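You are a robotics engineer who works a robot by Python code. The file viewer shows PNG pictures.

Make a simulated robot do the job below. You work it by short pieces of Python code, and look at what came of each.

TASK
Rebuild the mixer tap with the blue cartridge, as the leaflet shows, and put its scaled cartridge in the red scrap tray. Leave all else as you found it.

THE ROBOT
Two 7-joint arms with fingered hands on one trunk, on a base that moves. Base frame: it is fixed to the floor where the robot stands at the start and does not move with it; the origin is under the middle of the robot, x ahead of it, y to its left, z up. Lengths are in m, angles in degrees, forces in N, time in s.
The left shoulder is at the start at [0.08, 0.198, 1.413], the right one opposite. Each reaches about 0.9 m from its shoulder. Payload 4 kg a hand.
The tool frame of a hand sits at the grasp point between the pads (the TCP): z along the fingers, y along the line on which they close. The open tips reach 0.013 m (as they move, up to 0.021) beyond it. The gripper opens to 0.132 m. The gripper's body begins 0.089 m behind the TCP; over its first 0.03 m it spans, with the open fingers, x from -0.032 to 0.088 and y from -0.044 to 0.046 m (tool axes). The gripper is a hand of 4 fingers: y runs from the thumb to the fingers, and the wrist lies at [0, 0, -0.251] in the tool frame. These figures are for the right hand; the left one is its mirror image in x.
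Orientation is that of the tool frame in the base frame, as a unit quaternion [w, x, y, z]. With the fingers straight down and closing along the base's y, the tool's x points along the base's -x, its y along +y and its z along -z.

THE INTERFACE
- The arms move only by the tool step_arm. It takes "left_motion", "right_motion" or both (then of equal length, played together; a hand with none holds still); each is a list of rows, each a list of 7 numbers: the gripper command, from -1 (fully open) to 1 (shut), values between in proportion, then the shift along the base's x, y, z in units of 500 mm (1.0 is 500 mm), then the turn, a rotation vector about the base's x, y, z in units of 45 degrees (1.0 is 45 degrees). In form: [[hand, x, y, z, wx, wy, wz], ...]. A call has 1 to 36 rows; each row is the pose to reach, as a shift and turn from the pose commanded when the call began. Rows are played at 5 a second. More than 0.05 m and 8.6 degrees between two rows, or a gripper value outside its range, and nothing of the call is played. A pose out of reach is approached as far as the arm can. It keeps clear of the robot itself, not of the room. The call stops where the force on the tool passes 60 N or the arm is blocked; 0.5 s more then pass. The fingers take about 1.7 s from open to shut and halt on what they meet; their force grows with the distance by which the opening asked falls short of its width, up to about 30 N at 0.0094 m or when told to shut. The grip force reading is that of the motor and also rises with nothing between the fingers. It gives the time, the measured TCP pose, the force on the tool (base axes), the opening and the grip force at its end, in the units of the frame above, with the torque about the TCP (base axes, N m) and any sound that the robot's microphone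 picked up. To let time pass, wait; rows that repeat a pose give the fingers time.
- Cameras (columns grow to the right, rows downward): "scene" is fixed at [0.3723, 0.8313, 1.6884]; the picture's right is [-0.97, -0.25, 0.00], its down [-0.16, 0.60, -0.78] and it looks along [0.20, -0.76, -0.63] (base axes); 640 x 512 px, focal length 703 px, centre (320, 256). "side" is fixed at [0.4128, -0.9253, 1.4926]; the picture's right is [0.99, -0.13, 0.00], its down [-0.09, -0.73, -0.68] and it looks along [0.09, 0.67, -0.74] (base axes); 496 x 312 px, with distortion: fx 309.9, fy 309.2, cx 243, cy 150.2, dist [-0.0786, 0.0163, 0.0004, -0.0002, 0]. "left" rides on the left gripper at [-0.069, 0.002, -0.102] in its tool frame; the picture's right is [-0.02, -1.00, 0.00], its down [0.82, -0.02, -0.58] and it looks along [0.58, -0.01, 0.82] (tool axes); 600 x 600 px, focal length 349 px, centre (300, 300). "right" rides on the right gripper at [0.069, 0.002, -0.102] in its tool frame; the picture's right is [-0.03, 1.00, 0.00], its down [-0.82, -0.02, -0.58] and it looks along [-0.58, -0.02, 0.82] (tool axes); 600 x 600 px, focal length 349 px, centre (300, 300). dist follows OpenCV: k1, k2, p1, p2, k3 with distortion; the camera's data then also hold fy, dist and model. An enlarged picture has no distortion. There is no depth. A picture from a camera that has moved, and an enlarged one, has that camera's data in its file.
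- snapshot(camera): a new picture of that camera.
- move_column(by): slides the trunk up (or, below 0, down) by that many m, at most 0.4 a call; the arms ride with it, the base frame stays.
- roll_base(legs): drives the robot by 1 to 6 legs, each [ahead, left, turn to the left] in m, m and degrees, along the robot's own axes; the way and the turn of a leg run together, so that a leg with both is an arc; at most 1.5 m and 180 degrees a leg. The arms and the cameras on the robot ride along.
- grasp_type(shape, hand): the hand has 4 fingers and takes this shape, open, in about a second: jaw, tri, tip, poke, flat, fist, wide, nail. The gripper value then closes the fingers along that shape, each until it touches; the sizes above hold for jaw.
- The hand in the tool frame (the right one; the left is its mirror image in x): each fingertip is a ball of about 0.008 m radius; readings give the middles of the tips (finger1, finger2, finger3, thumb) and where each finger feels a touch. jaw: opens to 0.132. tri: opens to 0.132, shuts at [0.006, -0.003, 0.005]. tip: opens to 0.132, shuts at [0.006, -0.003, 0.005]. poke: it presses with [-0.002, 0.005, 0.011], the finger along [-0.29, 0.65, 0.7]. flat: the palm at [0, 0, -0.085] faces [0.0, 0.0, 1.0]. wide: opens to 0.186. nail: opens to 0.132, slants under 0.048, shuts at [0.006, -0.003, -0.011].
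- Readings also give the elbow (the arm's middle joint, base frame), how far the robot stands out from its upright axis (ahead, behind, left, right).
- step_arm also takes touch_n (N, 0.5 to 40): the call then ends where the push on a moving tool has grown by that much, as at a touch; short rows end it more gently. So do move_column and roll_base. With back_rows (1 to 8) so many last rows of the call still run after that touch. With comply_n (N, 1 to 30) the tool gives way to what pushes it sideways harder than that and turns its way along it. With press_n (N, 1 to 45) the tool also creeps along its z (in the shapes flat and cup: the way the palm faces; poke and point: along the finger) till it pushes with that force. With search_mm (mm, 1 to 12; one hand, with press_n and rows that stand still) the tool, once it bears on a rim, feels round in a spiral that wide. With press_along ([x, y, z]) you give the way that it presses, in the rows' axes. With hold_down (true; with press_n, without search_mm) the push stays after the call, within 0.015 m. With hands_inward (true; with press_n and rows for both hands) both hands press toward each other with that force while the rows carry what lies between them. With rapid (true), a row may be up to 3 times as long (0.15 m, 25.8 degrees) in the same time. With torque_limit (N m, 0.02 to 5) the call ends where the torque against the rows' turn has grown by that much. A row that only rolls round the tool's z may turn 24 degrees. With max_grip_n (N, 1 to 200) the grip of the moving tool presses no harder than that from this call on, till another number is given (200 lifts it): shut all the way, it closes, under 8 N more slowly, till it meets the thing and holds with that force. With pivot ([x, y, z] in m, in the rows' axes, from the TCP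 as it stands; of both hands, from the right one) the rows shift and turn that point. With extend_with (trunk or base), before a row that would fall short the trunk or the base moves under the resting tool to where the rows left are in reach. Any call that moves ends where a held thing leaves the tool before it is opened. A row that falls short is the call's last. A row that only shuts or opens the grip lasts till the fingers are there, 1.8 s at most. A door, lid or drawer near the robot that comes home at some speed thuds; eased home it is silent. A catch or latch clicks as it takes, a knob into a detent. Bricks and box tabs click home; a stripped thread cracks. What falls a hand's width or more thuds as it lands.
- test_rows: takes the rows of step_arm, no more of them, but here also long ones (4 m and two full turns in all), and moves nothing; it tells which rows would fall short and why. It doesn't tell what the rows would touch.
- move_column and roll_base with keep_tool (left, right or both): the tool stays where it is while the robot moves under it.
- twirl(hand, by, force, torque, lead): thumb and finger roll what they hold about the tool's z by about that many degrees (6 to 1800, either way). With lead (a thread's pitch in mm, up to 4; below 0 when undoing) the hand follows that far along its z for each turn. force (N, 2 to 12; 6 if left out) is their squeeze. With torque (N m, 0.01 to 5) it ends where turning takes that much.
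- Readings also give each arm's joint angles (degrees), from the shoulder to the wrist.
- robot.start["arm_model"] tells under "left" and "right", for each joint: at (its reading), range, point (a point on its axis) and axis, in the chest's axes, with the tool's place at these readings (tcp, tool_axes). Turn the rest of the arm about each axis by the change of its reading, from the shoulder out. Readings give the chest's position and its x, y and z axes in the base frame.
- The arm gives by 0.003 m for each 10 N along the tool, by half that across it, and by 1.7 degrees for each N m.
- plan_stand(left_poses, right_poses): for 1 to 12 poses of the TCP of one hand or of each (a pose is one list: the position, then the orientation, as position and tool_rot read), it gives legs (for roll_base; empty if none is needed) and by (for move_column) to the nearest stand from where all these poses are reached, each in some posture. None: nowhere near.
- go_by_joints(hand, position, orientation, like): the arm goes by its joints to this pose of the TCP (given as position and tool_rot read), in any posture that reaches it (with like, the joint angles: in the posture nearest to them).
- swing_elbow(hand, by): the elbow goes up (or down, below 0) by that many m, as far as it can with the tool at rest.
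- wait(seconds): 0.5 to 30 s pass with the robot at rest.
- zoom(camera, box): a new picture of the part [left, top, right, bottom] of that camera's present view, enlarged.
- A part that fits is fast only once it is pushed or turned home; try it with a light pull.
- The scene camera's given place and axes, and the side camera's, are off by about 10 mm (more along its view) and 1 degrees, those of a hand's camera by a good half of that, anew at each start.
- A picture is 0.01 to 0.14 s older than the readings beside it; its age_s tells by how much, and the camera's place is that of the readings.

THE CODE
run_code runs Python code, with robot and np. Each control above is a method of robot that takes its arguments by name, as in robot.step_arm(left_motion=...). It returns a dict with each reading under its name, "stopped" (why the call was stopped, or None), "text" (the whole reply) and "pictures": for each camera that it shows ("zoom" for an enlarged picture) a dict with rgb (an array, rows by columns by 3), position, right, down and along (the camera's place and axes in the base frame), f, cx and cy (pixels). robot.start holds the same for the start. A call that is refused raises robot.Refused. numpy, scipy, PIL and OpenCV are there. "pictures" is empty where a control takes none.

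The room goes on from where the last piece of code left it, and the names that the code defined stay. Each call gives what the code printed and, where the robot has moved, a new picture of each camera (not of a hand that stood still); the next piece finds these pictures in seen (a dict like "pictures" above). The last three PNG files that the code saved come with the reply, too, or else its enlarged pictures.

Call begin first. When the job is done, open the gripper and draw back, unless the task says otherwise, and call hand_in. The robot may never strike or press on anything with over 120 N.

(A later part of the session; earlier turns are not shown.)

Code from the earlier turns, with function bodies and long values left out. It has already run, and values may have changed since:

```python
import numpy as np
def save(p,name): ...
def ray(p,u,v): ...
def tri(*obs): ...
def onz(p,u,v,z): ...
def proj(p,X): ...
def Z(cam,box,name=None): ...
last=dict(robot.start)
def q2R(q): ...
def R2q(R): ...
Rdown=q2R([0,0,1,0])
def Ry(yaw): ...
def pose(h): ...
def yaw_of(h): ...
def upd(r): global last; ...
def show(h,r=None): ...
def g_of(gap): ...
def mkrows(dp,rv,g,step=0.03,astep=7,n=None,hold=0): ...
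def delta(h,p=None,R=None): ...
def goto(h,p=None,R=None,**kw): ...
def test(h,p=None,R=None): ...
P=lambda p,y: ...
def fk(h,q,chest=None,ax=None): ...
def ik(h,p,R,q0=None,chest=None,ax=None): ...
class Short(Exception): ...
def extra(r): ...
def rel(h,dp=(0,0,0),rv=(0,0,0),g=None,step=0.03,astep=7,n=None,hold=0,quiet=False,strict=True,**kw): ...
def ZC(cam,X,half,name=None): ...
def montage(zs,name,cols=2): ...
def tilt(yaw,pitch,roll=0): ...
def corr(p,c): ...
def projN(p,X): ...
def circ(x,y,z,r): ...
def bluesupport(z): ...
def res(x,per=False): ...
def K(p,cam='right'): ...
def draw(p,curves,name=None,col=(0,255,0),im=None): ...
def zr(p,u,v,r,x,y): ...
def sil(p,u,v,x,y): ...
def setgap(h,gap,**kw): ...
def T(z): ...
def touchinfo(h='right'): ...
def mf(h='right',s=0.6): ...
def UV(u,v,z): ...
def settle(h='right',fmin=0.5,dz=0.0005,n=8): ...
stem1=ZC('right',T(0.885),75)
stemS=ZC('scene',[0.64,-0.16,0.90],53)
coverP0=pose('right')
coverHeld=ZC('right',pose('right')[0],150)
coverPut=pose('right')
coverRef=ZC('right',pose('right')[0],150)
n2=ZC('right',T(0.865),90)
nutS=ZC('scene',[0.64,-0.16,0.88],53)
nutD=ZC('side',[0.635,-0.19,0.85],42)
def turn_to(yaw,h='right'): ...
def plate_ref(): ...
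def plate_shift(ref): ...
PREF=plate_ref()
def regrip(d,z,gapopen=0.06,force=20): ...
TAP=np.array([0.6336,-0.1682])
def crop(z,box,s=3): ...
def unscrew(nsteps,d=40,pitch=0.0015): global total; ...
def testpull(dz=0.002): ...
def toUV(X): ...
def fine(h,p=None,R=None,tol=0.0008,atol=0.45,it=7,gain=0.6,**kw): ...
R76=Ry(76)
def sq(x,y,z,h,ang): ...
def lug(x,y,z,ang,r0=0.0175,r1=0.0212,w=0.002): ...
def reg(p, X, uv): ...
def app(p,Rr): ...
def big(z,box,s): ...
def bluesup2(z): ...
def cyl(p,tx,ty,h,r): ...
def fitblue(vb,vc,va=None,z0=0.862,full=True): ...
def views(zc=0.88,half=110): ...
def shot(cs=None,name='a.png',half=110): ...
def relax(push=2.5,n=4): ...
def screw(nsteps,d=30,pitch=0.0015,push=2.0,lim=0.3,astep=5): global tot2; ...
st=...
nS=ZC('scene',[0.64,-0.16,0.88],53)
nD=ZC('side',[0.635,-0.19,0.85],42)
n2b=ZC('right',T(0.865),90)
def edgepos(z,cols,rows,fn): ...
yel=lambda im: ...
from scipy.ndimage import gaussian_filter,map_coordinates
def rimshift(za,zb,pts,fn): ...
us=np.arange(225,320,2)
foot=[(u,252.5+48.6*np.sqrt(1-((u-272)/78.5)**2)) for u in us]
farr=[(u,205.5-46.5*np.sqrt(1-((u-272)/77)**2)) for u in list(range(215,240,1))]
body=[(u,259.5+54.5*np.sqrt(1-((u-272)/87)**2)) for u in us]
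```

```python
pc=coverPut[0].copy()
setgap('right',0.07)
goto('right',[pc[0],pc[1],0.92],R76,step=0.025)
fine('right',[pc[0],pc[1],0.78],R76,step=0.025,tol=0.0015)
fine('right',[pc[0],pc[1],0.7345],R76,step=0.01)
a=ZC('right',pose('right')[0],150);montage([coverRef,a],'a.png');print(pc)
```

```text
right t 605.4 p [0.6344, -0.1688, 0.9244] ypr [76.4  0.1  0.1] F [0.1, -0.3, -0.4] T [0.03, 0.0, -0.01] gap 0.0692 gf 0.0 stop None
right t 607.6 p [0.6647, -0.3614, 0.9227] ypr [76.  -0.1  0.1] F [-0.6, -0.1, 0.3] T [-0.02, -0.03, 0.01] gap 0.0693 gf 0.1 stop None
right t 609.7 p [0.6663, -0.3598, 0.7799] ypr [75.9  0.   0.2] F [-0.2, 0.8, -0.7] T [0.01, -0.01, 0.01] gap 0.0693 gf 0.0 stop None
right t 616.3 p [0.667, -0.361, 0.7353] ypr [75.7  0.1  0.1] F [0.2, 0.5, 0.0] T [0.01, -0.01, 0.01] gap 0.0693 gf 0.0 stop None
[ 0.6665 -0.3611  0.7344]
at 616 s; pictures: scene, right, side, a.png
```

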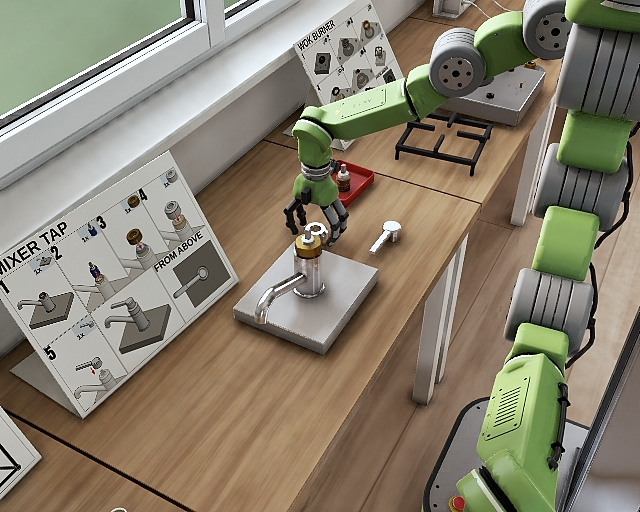

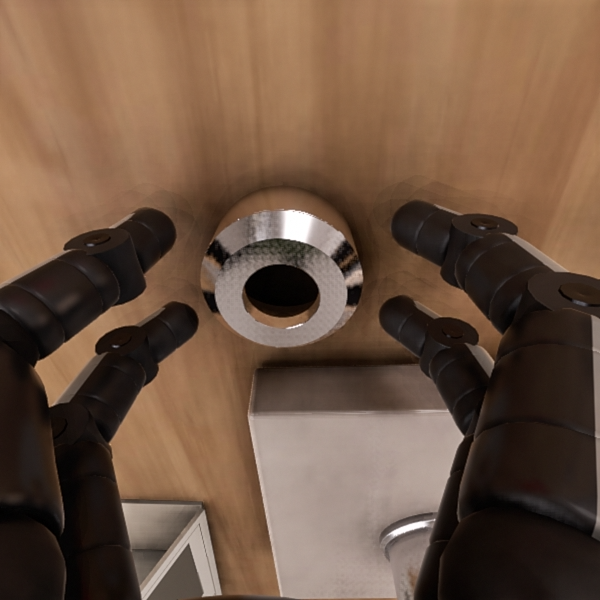

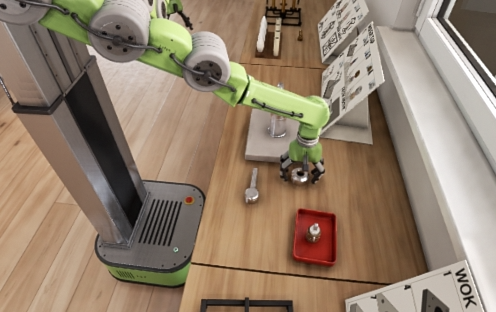

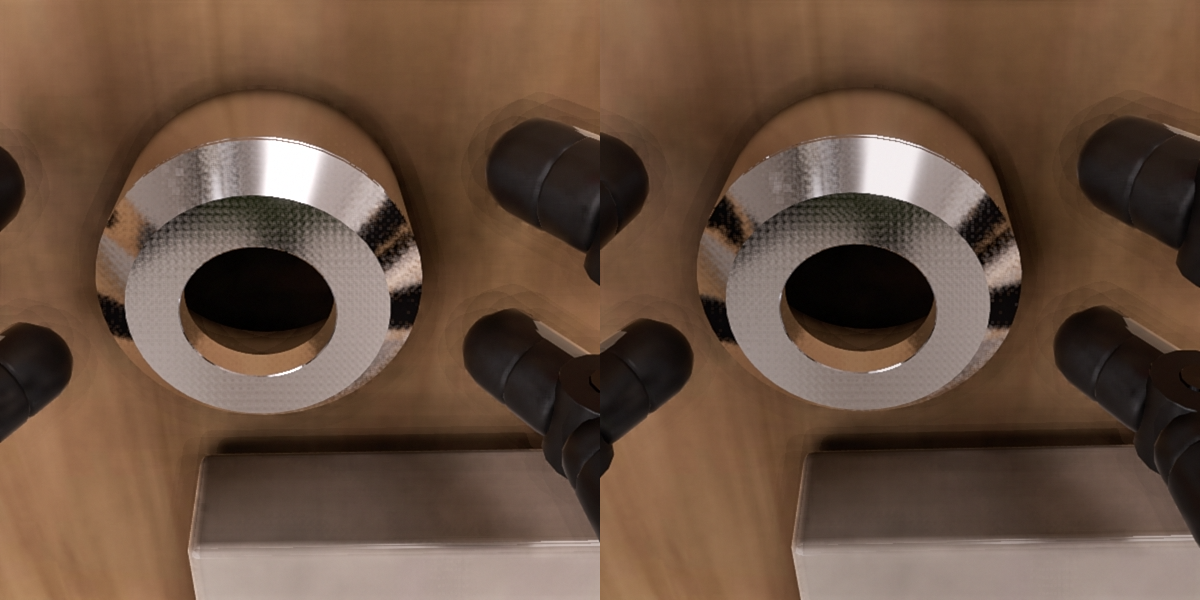

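```python
rel('right',g=1,hold=3,max_grip_n=20);print(last.get('right_touch'),mf())
rel('right',[0,0,0.03],step=0.006);goto('right',[pc[0],pc[1],0.94],step=0.02)
goto('right',T(0.94),R76,step=0.02)
fine('right',T(0.925),R76,step=0.006)
rel('right',[0,0,-0.035],step=0.003,hold=1,touch_n=3);print(mf())
def covercs():
    zb=last['right_position'][2]-0.0195
    return [circ(*TAP,zb,0.0275),circ(*TAP,zb+0.026,0.0275),circ(*TAP,zb+0.0325,0.0212),circ(*TAP,zb+0.0325,0.0125)]
ps=shot(covercs(),half=120)
```

```text
right t 618.5 p [0.6667, -0.361, 0.735] ypr [75.8  0.1  0.1] F [-1.0, 0.3, 0.3] T [-0.01, 0.01, -0.03] gap 0.0365 gf 19.8 stop None
[[0.0158, 0.0219, 0.005], [-0.0164, 0.0233, 0.0047], [-0.0161, -0.0221, 0.0048], [0.0161, -0.0198, 0.0052]] [ 0.29 -0.41  0.04]
right t 620.5 p [0.6663, -0.3624, 0.7642] ypr [75.8  0.1  0.1] F [-0.9, 0.5, -0.7] T [0.02, -0.03, 0.0] gap 0.0365 gf 19.7 stop None
right t 621.0 p [0.6698, -0.3616, 0.7715] ypr [75.7  0.1  0.2] F [-0.6, -0.3, 0.4] T [0.01, 0.01, 0.0] gap 0.0365 gf 20.3 stop None
   >> ['right hand out of reach, approached as far as the arm can: row 1 (row 1: joint 3, 4, 5 at its end (1 is at the shoulder); short by 0.011 m and 0.0 degrees)']
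Traceback (most recent call last):
  File "code65", line 2, in <module>
    rel('right',[0,0,0.03],step=0.006);goto('right',[pc[0],pc[1],0.94],step=0.02)
                                       ~~~~^^^^^^^^^^^^^^^^^^^^^^^^^^^^^^^^^^^^^^
  File "code6", line 38, in goto
    dp,rv=delta(h,p,R); return rel(h,dp,rv,**kw)
                               ~~~^^^^^^^^^^^^^^
  File "code11", line 10, in rel
    if strict and ('out of reach' in r['text'] or (r['stopped'] and 'touch_n' not in kw and 'torque_limit' not in kw and 'search_mm' not in kw)): raise Short(str(r['stopped']))
                                                                                                                                                  ^^^^^^^^^^^^^^^^^^^^^^^^^^^^^^
Short: None
at 621 s; pictures: scene, right, side
```

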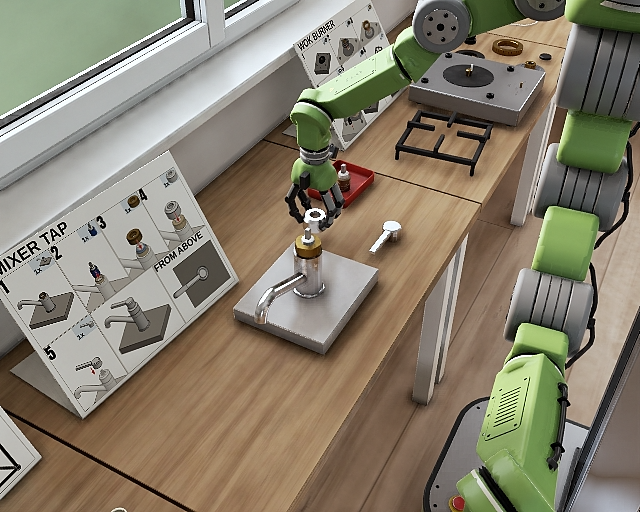

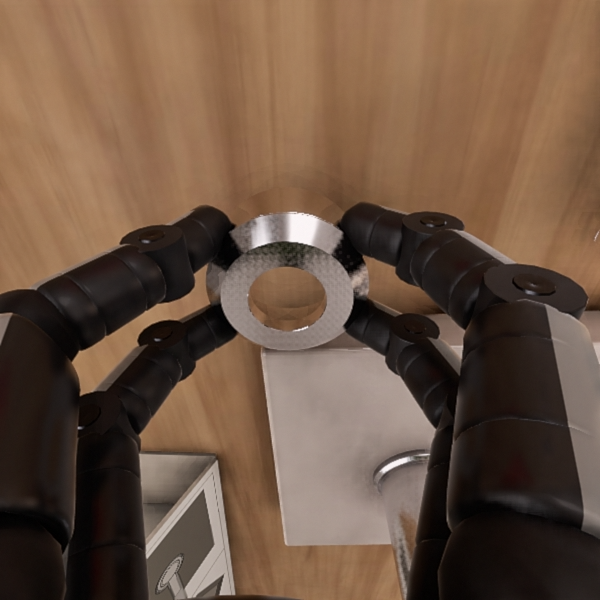

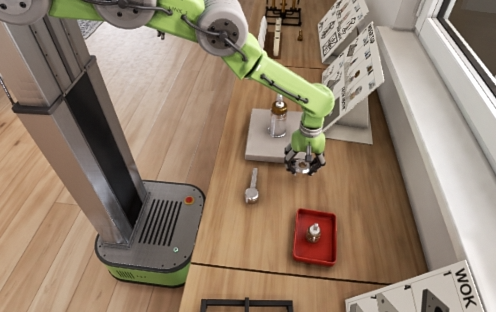

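```python
print(last['right_joint angles'],last['right_elbow'],last['chest position'],last['trunk travel left (down, up)'])
P0=pose('right')[0]
for d in ([0,0,0.05],[0.01,0,0.05],[0.02,0,0.02],[0,0,-0.01],[-0.02,0,0.02]):
    print(d);test('right',P0+d)
```

```text
[-15.1, 78.8, -25.9, 0.9, 162.9, 63.2, -1.7] [0.4441, -0.3668, 1.2368] [0.0953, -0.161, 1.3392] [-0.749, 0.091]
[0, 0, 0.05]
right hand would fall short: row 1, 2 (row 1: joint 3, 4, 5 at its end (1 is at the shoulder); short by 0.022 m and 0.0 degrees; another posture of the arm reaches the last pose; with extend_with the robot looks for a place from which the rows are in reach)
right fingertips at the last pose, as now bent (base frame): [[0.639, -0.373, 0.818], [0.647, -0.338, 0.818], [0.698, -0.35, 0.818], [0.687, -0.386, 0.818]]
[0.01, 0, 0.05]
right hand would fall short: row 1, 2 (row 1: joint 3, 4, 5 at its end (1 is at the shoulder); short by 0.018 m and 0.0 degrees; another posture of the arm reaches the last pose; with extend_with the robot looks for a place from which the rows are in reach)
right fingertips at the last pose, as now bent (base frame): [[0.649, -0.373, 0.818], [0.657, -0.338, 0.818], [0.708, -0.35, 0.818], [0.697, -0.386, 0.818]]
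[0.02, 0, 0.02]
every row is in reach
right fingertips at the last pose, as now bent (base frame): [[0.659, -0.373, 0.788], [0.667, -0.338, 0.788], [0.718, -0.35, 0.788], [0.707, -0.386, 0.788]]
[0, 0, -0.01]
every row is in reach
right fingertips at the last pose, as now bent (base frame): [[0.639, -0.373, 0.758], [0.647, -0.338, 0.758], [0.698, -0.35, 0.758], [0.687, -0.386, 0.758]]
[-0.02, 0, 0.02]
right hand would fall short: row 1 (row 1: joint 3, 4, 5 at its end (1 is at the shoulder); short by 0.028 m and 0.0 degrees; another posture of the arm reaches the last pose; with extend_with the robot looks for a place from which the rows are in reach)
right fingertips at the last pose, as now bent (base frame): [[0.619, -0.373, 0.788], [0.627, -0.338, 0.788], [0.678, -0.35, 0.788], [0.667, -0.386, 0.788]]
at 621 s; pictures: scene, side
```

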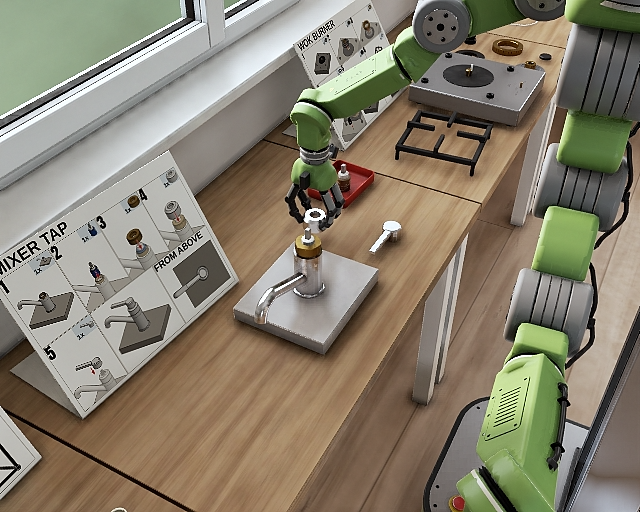

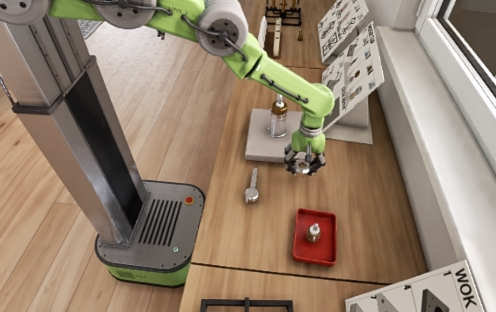

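```python
r=upd(robot.swing_elbow(hand='right',by=-0.12));print(extra(r));show('right');print(last['right_joint angles'],last['right_elbow'],last['chest position'])
test('right',pose('right')[0]+[0,0,0.15])
```

```text
['right hand out of reach, approached as far as the arm can: row 1']
right t 621.5 p [0.6697, -0.3617, 0.7713] ypr [75.8  0.1  0.2] F [0.1, 0.7, -0.1] T [0.0, -0.03, 0.01] gap 0.0365 gf 20.4 stop None
[-15.1, 78.8, -25.8, 0.9, 162.9, 63.2, -1.7] [0.4441, -0.3668, 1.2368] [0.0954, -0.1612, 1.3392]
right hand would fall short: row 1, 2, 3, 4 (row 1: joint 3, 4, 5 at its end (1 is at the shoulder); short by 0.035 m and 0.0 degrees; another posture of the arm reaches the last pose; with extend_with the robot looks for a place from which the rows are in reach)
right fingertips at the last pose, as now bent (base frame): [[0.639, -0.373, 0.918], [0.647, -0.338, 0.918], [0.698, -0.35, 0.918], [0.687, -0.386, 0.918]]
at 622 s; pictures: scene, side
```

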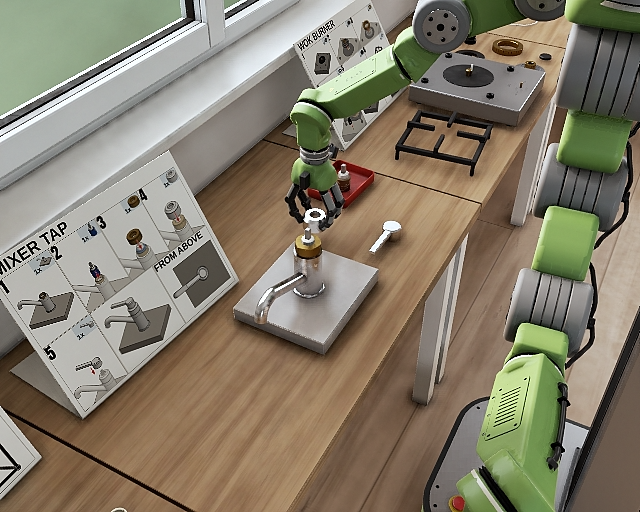

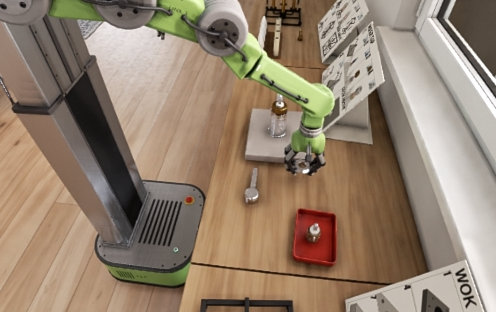

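```python
q0=np.array(last['right_joint angles']);ch=np.array(last['chest position'])+[0,0,0.05]
tg=np.array([0.667,-0.362,0.92])
q1,e=ik('right',tg,R76,q0=[-15,25,25,50,134,128,-25],chest=ch);print(q1,e)
for s_ in np.linspace(0,1,11):
    p,R,_=fk('right',q0+(q1-q0)*s_,chest=ch);print(p,np.round((R*Rdown.inv()).as_euler('ZYX',degrees=True)))
```

```text
[-15.  30.  21.  47. 139. 121. -26.] 0.0
[ 0.6685 -0.3608  0.8241] [76.  0.  0.]
[ 0.6787 -0.3627  0.8276] [77.  1.  0.]
[ 0.6867 -0.3645  0.8326] [77.  1.  1.]
[ 0.6922 -0.366   0.8391] [78.  2.  1.]
[ 0.6954 -0.3671  0.847 ] [78.  2.  1.]
[ 0.6962 -0.3677  0.8563] [78.  2.  1.]
[ 0.6947 -0.3677  0.8669] [78.  2.  1.]
[ 0.6911 -0.3669  0.8788] [77.  2.  1.]
[ 0.6853 -0.3654  0.8919] [77.  1.  1.]
[ 0.6776 -0.3629  0.9062] [76.  1.  0.]
[ 0.6681 -0.3595  0.9216] [76. -0. -0.]
at 622 s; pictures: none, as the robot has not moved
```

```python
r=upd(robot.move_column(by=0.05));show('right');print(extra(r))
r=upd(robot.go_by_joints(hand='right',position=list(map(float,tg)),orientation=R2q(R76),like=list(map(float,q1))));print(extra(r));show('right');print(last['right_joint angles'],last.get('right_touch'),last['chest position'])
a=ZC('right',pose('right')[0],150);montage([coverHeld,a],'a.png')
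```

```text
right t 622.7 p [0.6693, -0.3609, 0.8226] ypr [75.6  0.2  0.3] F [-0.5, 0.9, 0.1] T [0.0, -0.02, -0.04] gap 0.0365 gf 20.1 stop None
[]
[]
right t 624.9 p [0.6666, -0.3629, 0.9188] ypr [75.9 -0.2  0.1] F [-0.2, 0.2, -0.8] T [0.01, 0.01, -0.01] gap 0.0365 gf 20.0 stop None
[-15.0, 44.0, -12.6, 66.9, 138.4, 121.6, -26.8] [[0.0161, 0.0211, 0.0055], [-0.0155, 0.0227, 0.0055], [-0.0157, -0.0225, 0.0049], [0.0154, -0.0203, 0.0053]] [0.0945, -0.1603, 1.4089]
at 625 s; pictures: scene, right, left, side, a.png
```

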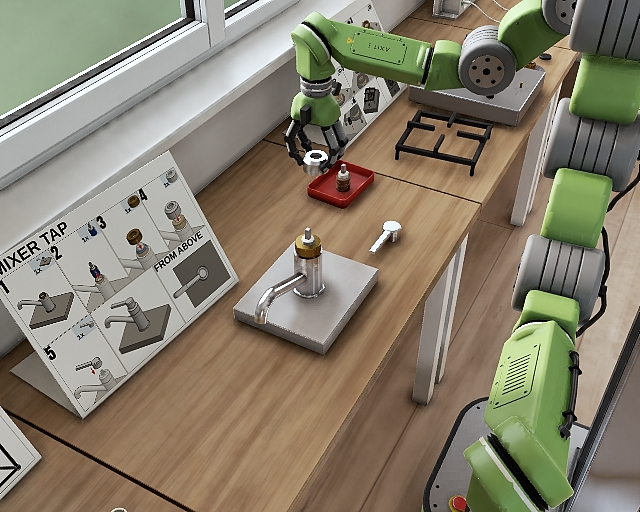

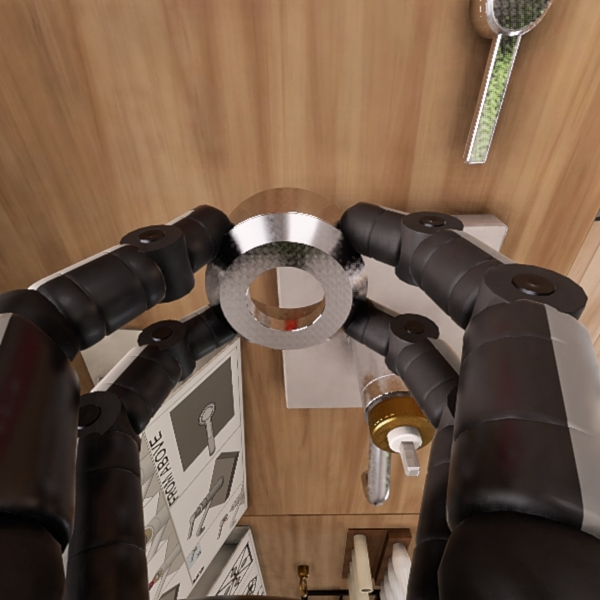

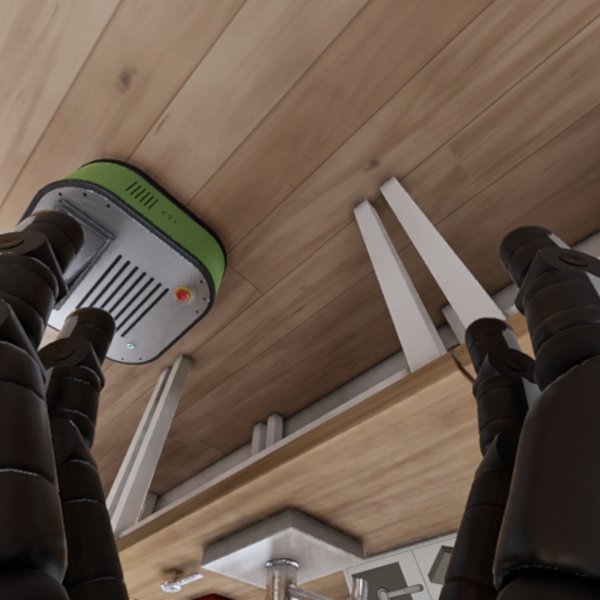

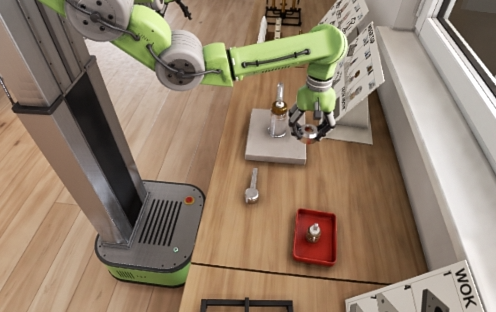

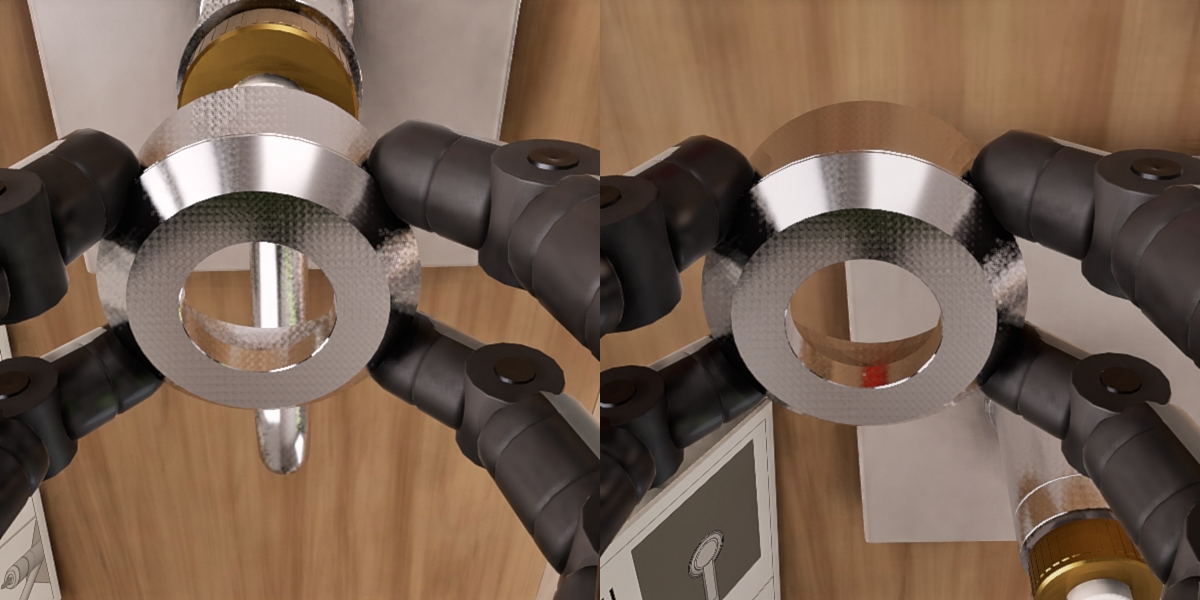

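```python
r=upd(robot.move_column(by=-0.085,keep_tool='right'));show('right');print(extra(r),last['right_joint angles'],last['chest position'])
goto('right',[0.66,-0.33,0.94],R76,step=0.02)
goto('right',T(0.94),R76,step=0.02)
fine('right',T(0.925),R76,step=0.006)
rel('right',[0,0,-0.033],step=0.003,hold=1,touch_n=3);print(mf())
def covercs(off=0.0195):
    zb=last['right_position'][2]-off
    return [circ(*TAP,zb,0.0275),circ(*TAP,zb+0.026,0.0275),circ(*TAP,zb+0.0325,0.0212),circ(*TAP,zb+0.0325,0.0125)]
ps=shot(covercs(),half=120)
```

```text
right t 626.9 p [0.6671, -0.3628, 0.92] ypr [76.  0.  0.] F [0.3, -0.2, -0.2] T [0.01, 0.01, 0.0] gap 0.0365 gf 19.5 stop None
[] [-15.1, 44.5, -8.1, 75.6, 121.4, 146.1, -43.6] [0.0947, -0.1611, 1.3256]
right t 627.9 p [0.66, -0.33, 0.9405] ypr [76.  0.  0.] F [-0.8, 0.1, -0.4] T [0.0, 0.04, 0.02] gap 0.0365 gf 20.1 stop None
right t 630.2 p [0.6344, -0.1688, 0.9407] ypr [76.   0.2 -0. ] F [0.5, 0.5, -0.4] T [-0.02, -0.01, -0.04] gap 0.0365 gf 20.2 stop None
right t 632.4 p [0.6341, -0.1683, 0.9256] ypr [76.  0.  0.] F [0.7, 0.5, 0.4] T [-0.01, -0.02, -0.03] gap 0.036 gf 19.6 stop None
right t 635.3 p [0.6334, -0.1668, 0.8925] ypr [76.  0.  0.] F [-0.4, -0.5, 0.5] T [0.02, -0.01, 0.01] gap 0.0356 gf 20.2 stop None
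[-0.23  0.16  0.06]
at 636 s; pictures: scene, right, left, side, a.png
```

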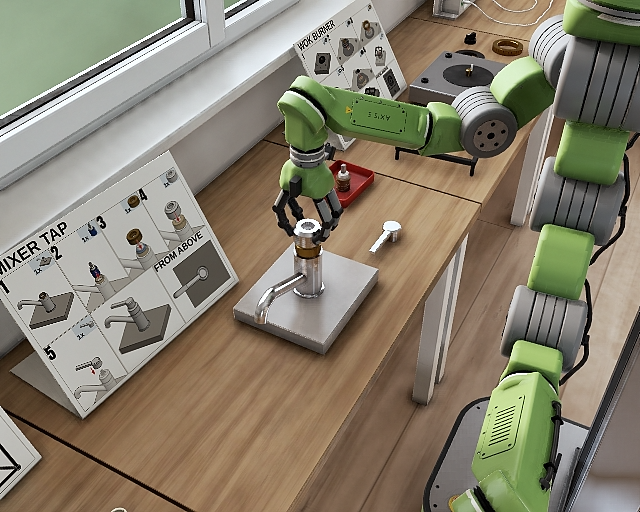

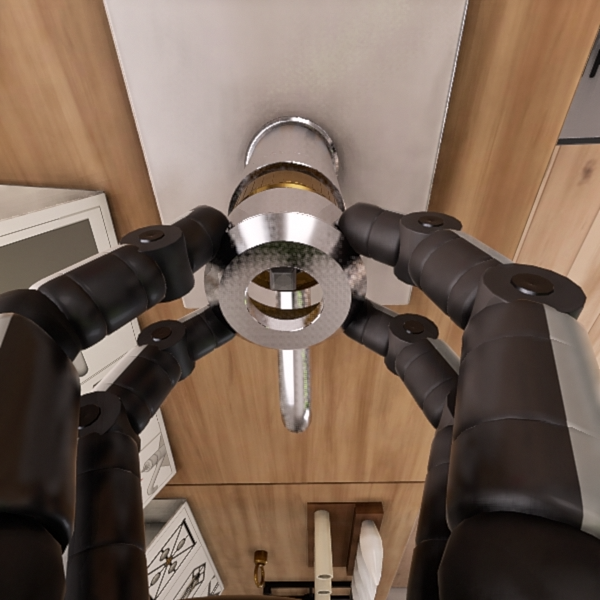

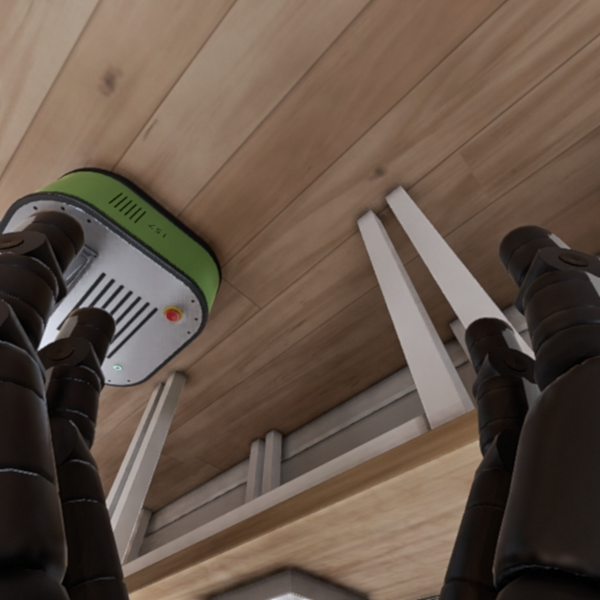

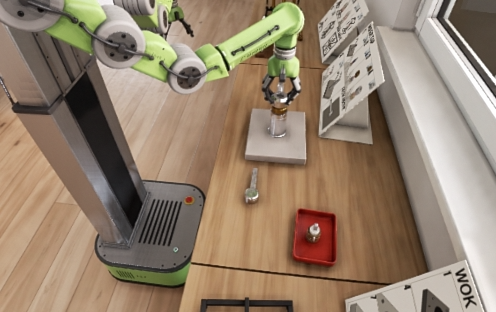

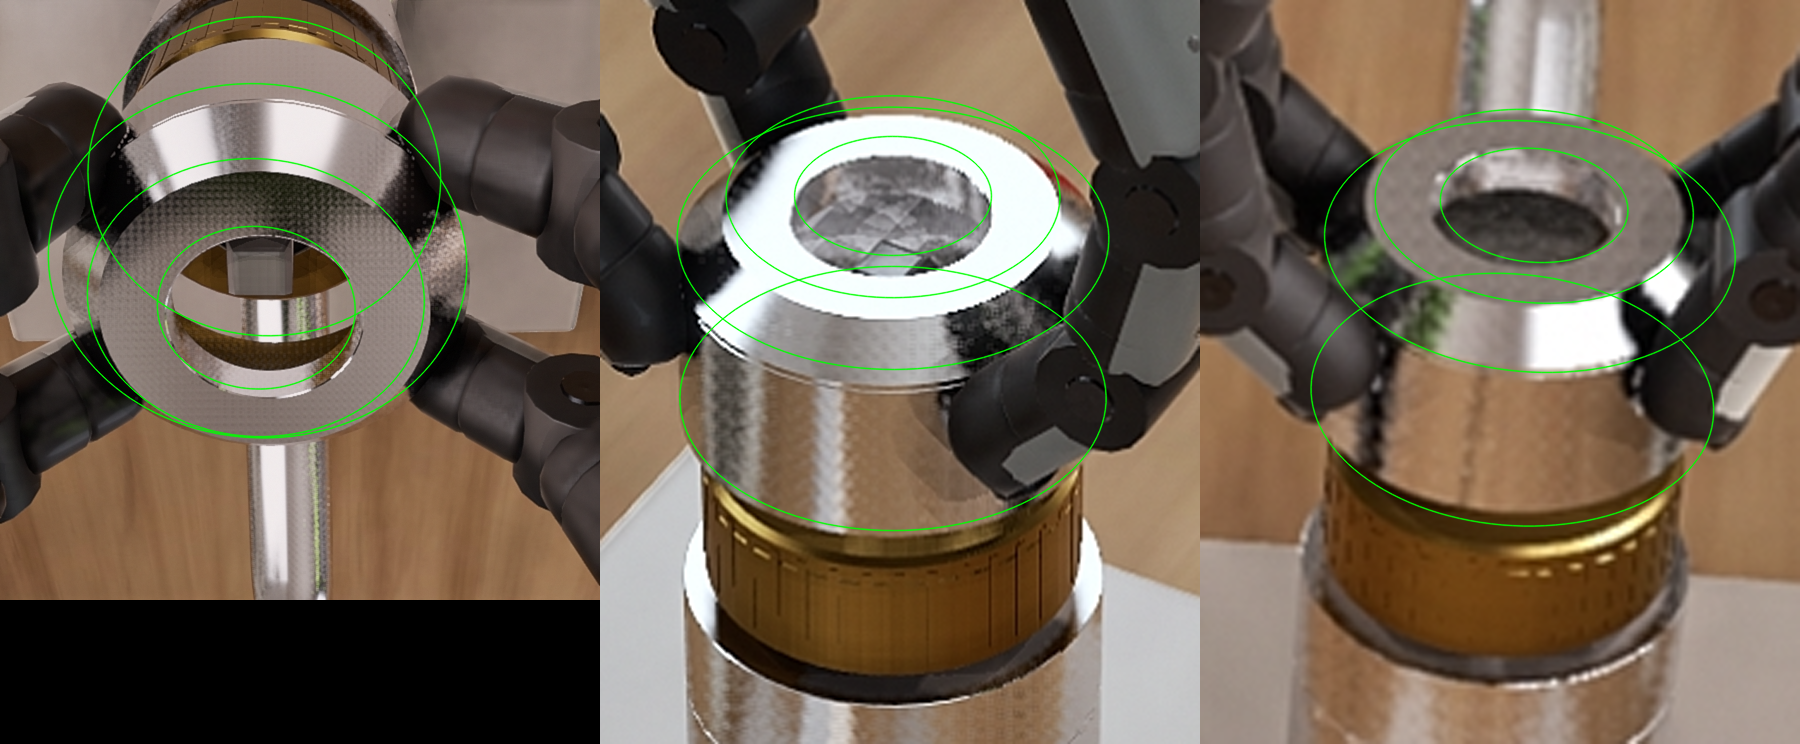

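```python
rel('right',[0.0004,-0.0018,-0.004],n=3,hold=1,touch_n=3);print(mf())
def covercs(off=0.019):
    zb=last['right_position'][2]-off
    return [circ(*TAP,zb,0.0272),circ(*TAP,zb+0.0303,0.0212),circ(*TAP,zb+0.0303,0.0127)]
ps=shot(covercs(),half=120)
```

```text
right t 637.2 p [0.6337, -0.1696, 0.8877] ypr [76.  0.  0.] F [0.2, -0.1, 0.6] T [0.02, 0.01, 0.0] gap 0.0356 gf 19.7 stop None
[-0.08 -0.15 -0.24]
at 638 s; pictures: scene, right, side, a.png
```

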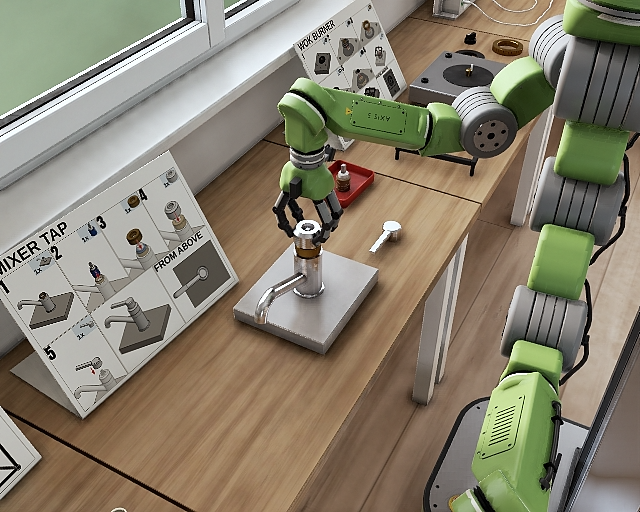

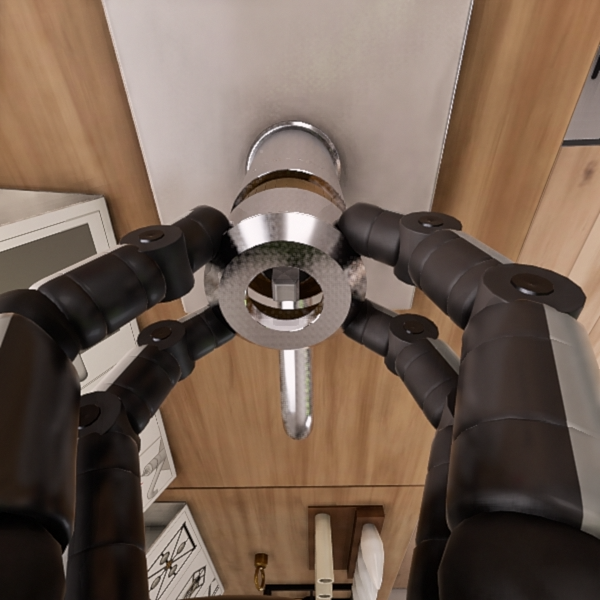

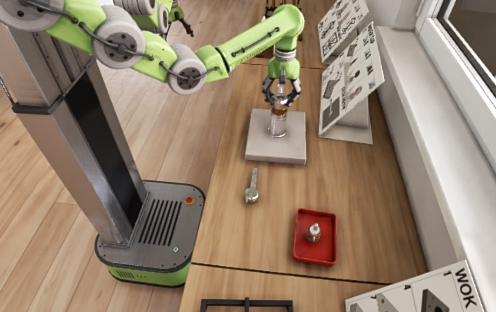

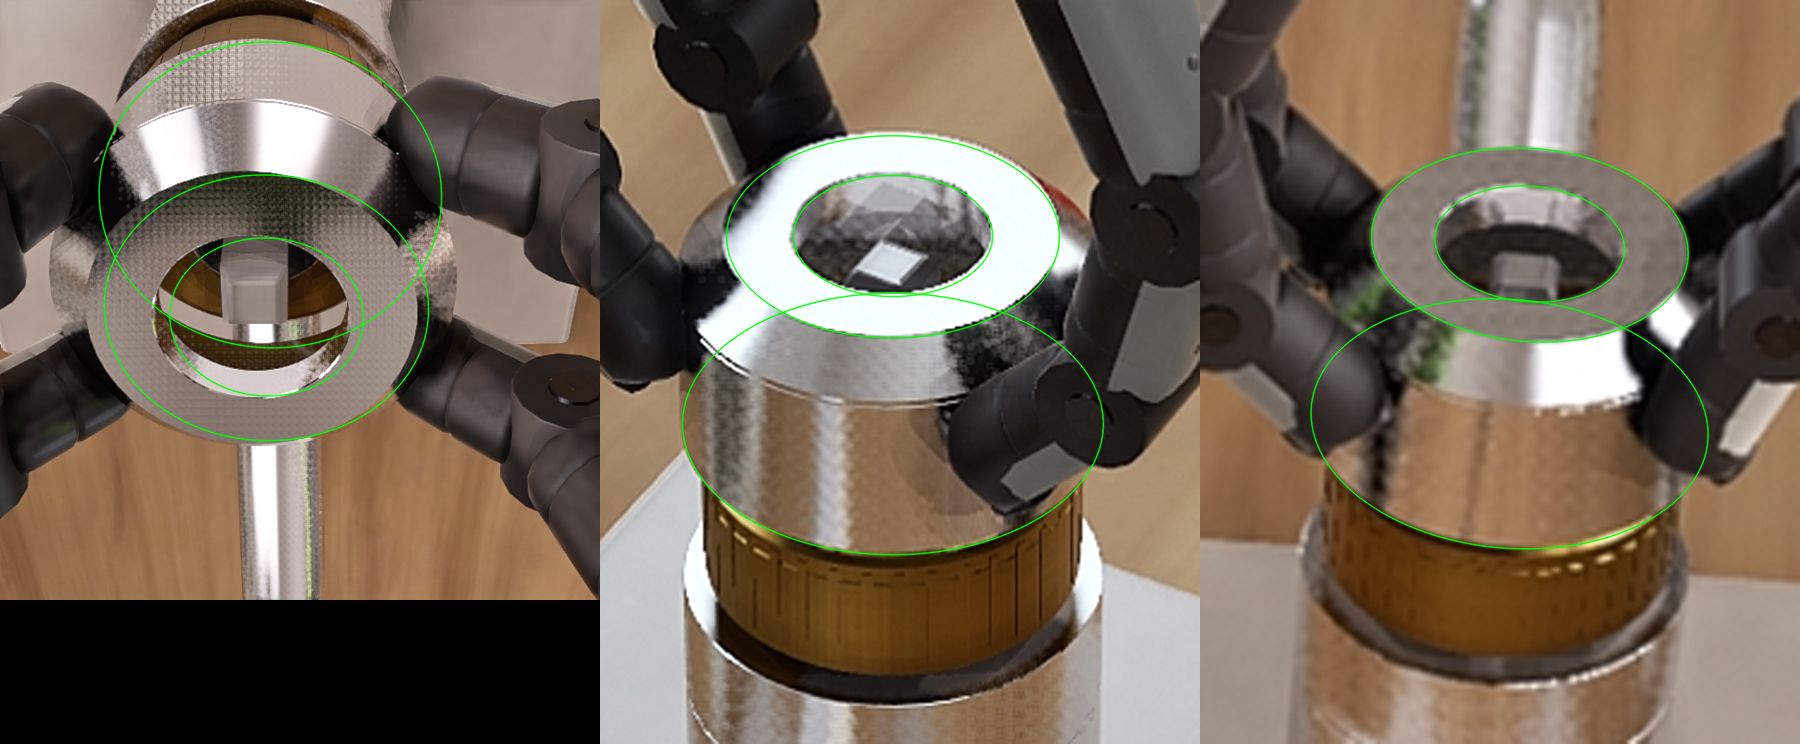

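```python
rel('right',[0,0,-0.027],step=0.001,hold=1,touch_n=4);print(mf(),last['right_position'],coverP0[0])
ps=shot(covercs(),half=120)
```

```text
right t 644.0 p [0.6341, -0.1697, 0.8622] ypr [76.   0.2 -0. ] F [-1.9, 1.9, 0.9] T [-0.02, -0.01, -0.01] gap 0.0357 gf 20.2 stop stopped in row 28 (right hand): the force on the tool changed by as much as was asked; the commanded pose now lies on the row's line, as far along as the tool got
   >> ['heard: snap']
[-2.08  1.67  0.7 ] [0.6341, -0.1697, 0.8622] [ 0.6333 -0.1676  0.8634]
at 645 s; pictures: scene, right, side, a.png
```

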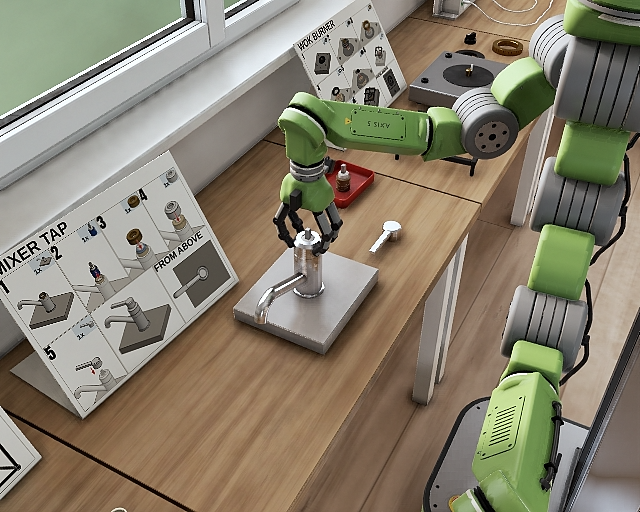

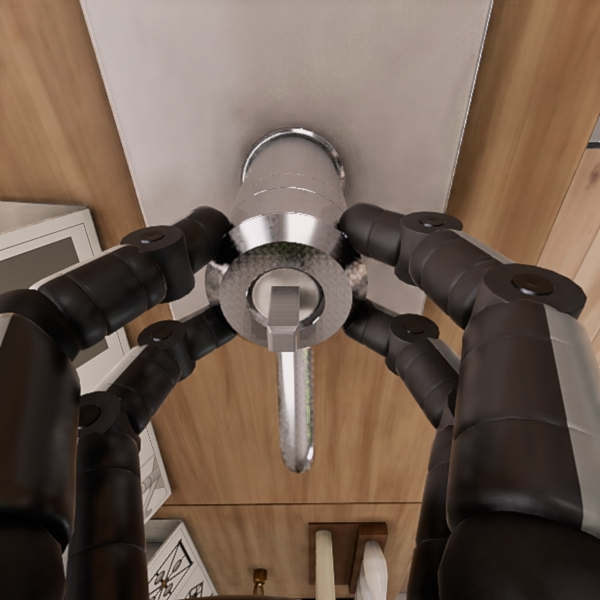

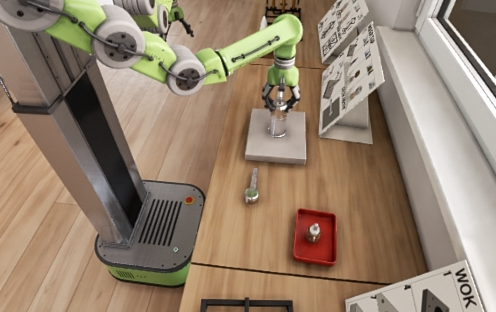

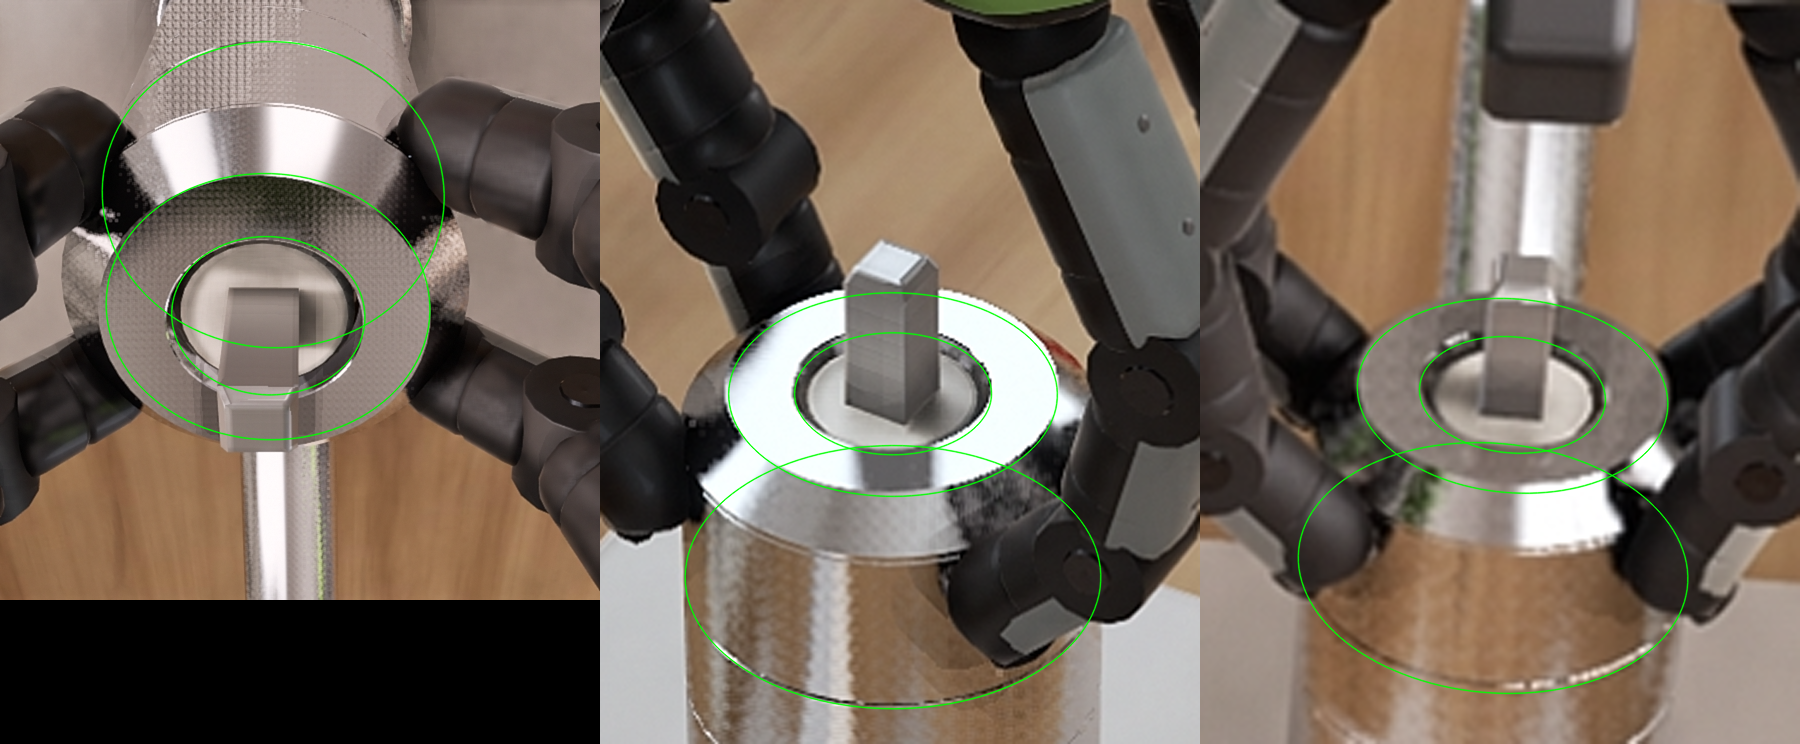

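```python
relax(push=5,n=4)
relax(push=-2,n=5);print(last['right_position'])
relax(push=2,n=4)
rel('right',g=g_of(0.052),hold=2); rel('right',g=g_of(0.066),hold=2)
rel('right',[0,0,0.065],step=0.012)
cS=ZC('scene',[0.64,-0.16,0.90],53);cD=ZC('side',[0.635,-0.19,0.87],42);stem2=ZC('right',T(0.885),75)
montage([crop(stemS,[170,160,380,380]),crop(cS,[170,160,380,380]),stem1,stem2],'a.png',2)
ko=K(stem1);print(ko['position'])
```

```text
[0.6341, -0.1697, 0.8622] [-2.31  1.71  0.54]
   [0.634, -0.1696, 0.8621] [-1.58 -0.69  2.22]
   [0.634, -0.1696, 0.8621] [-1.59 -1.76  2.32]
   [0.634, -0.1695, 0.862] [-1.98 -2.66  4.85]
   [0.634, -0.1695, 0.862] [-1.59 -2.14  4.49]
   [0.634, -0.1696, 0.8621] [-0.51  0.45  3.22]
   [0.6339, -0.1697, 0.8621] [1.49 2.35 2.33]
   [0.6339, -0.1697, 0.8622] [2.41 2.97 0.38]
   [0.6339, -0.1697, 0.8622] [2.54 2.59 0.56]
[0.634, -0.1696, 0.8623]
   [0.634, -0.1696, 0.8624] [-0.34 -0.31 -2.39]
   [0.6341, -0.1697, 0.8623] [-2.06  0.84 -0.76]
   [0.6341, -0.1697, 0.8622] [-2.03 -1.25  2.16]
   [0.6341, -0.1697, 0.8622] [-1.56 -1.51  2.13]
right t 665.6 p [0.6331, -0.1694, 0.8627] ypr [76.  0.  0.] F [-0.1, 0.9, -0.3] T [-0.02, 0.02, 0.0] gap 0.0531 gf 0.1 stop None
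right t 666.8 p [0.6331, -0.1694, 0.8627] ypr [76.  0.  0.] F [-0.6, -0.8, 1.0] T [0.0, -0.02, 0.03] gap 0.0657 gf 0.0 stop None
right t 668.4 p [0.633, -0.1684, 0.9282] ypr [76.   0.1 -0.1] F [-0.6, -0.4, -0.1] T [0.03, -0.02, -0.01] gap 0.0658 gf 0.0 stop None
[ 0.6113 -0.2278  1.0356]
at 668 s; pictures: scene, right, side, a.png
```

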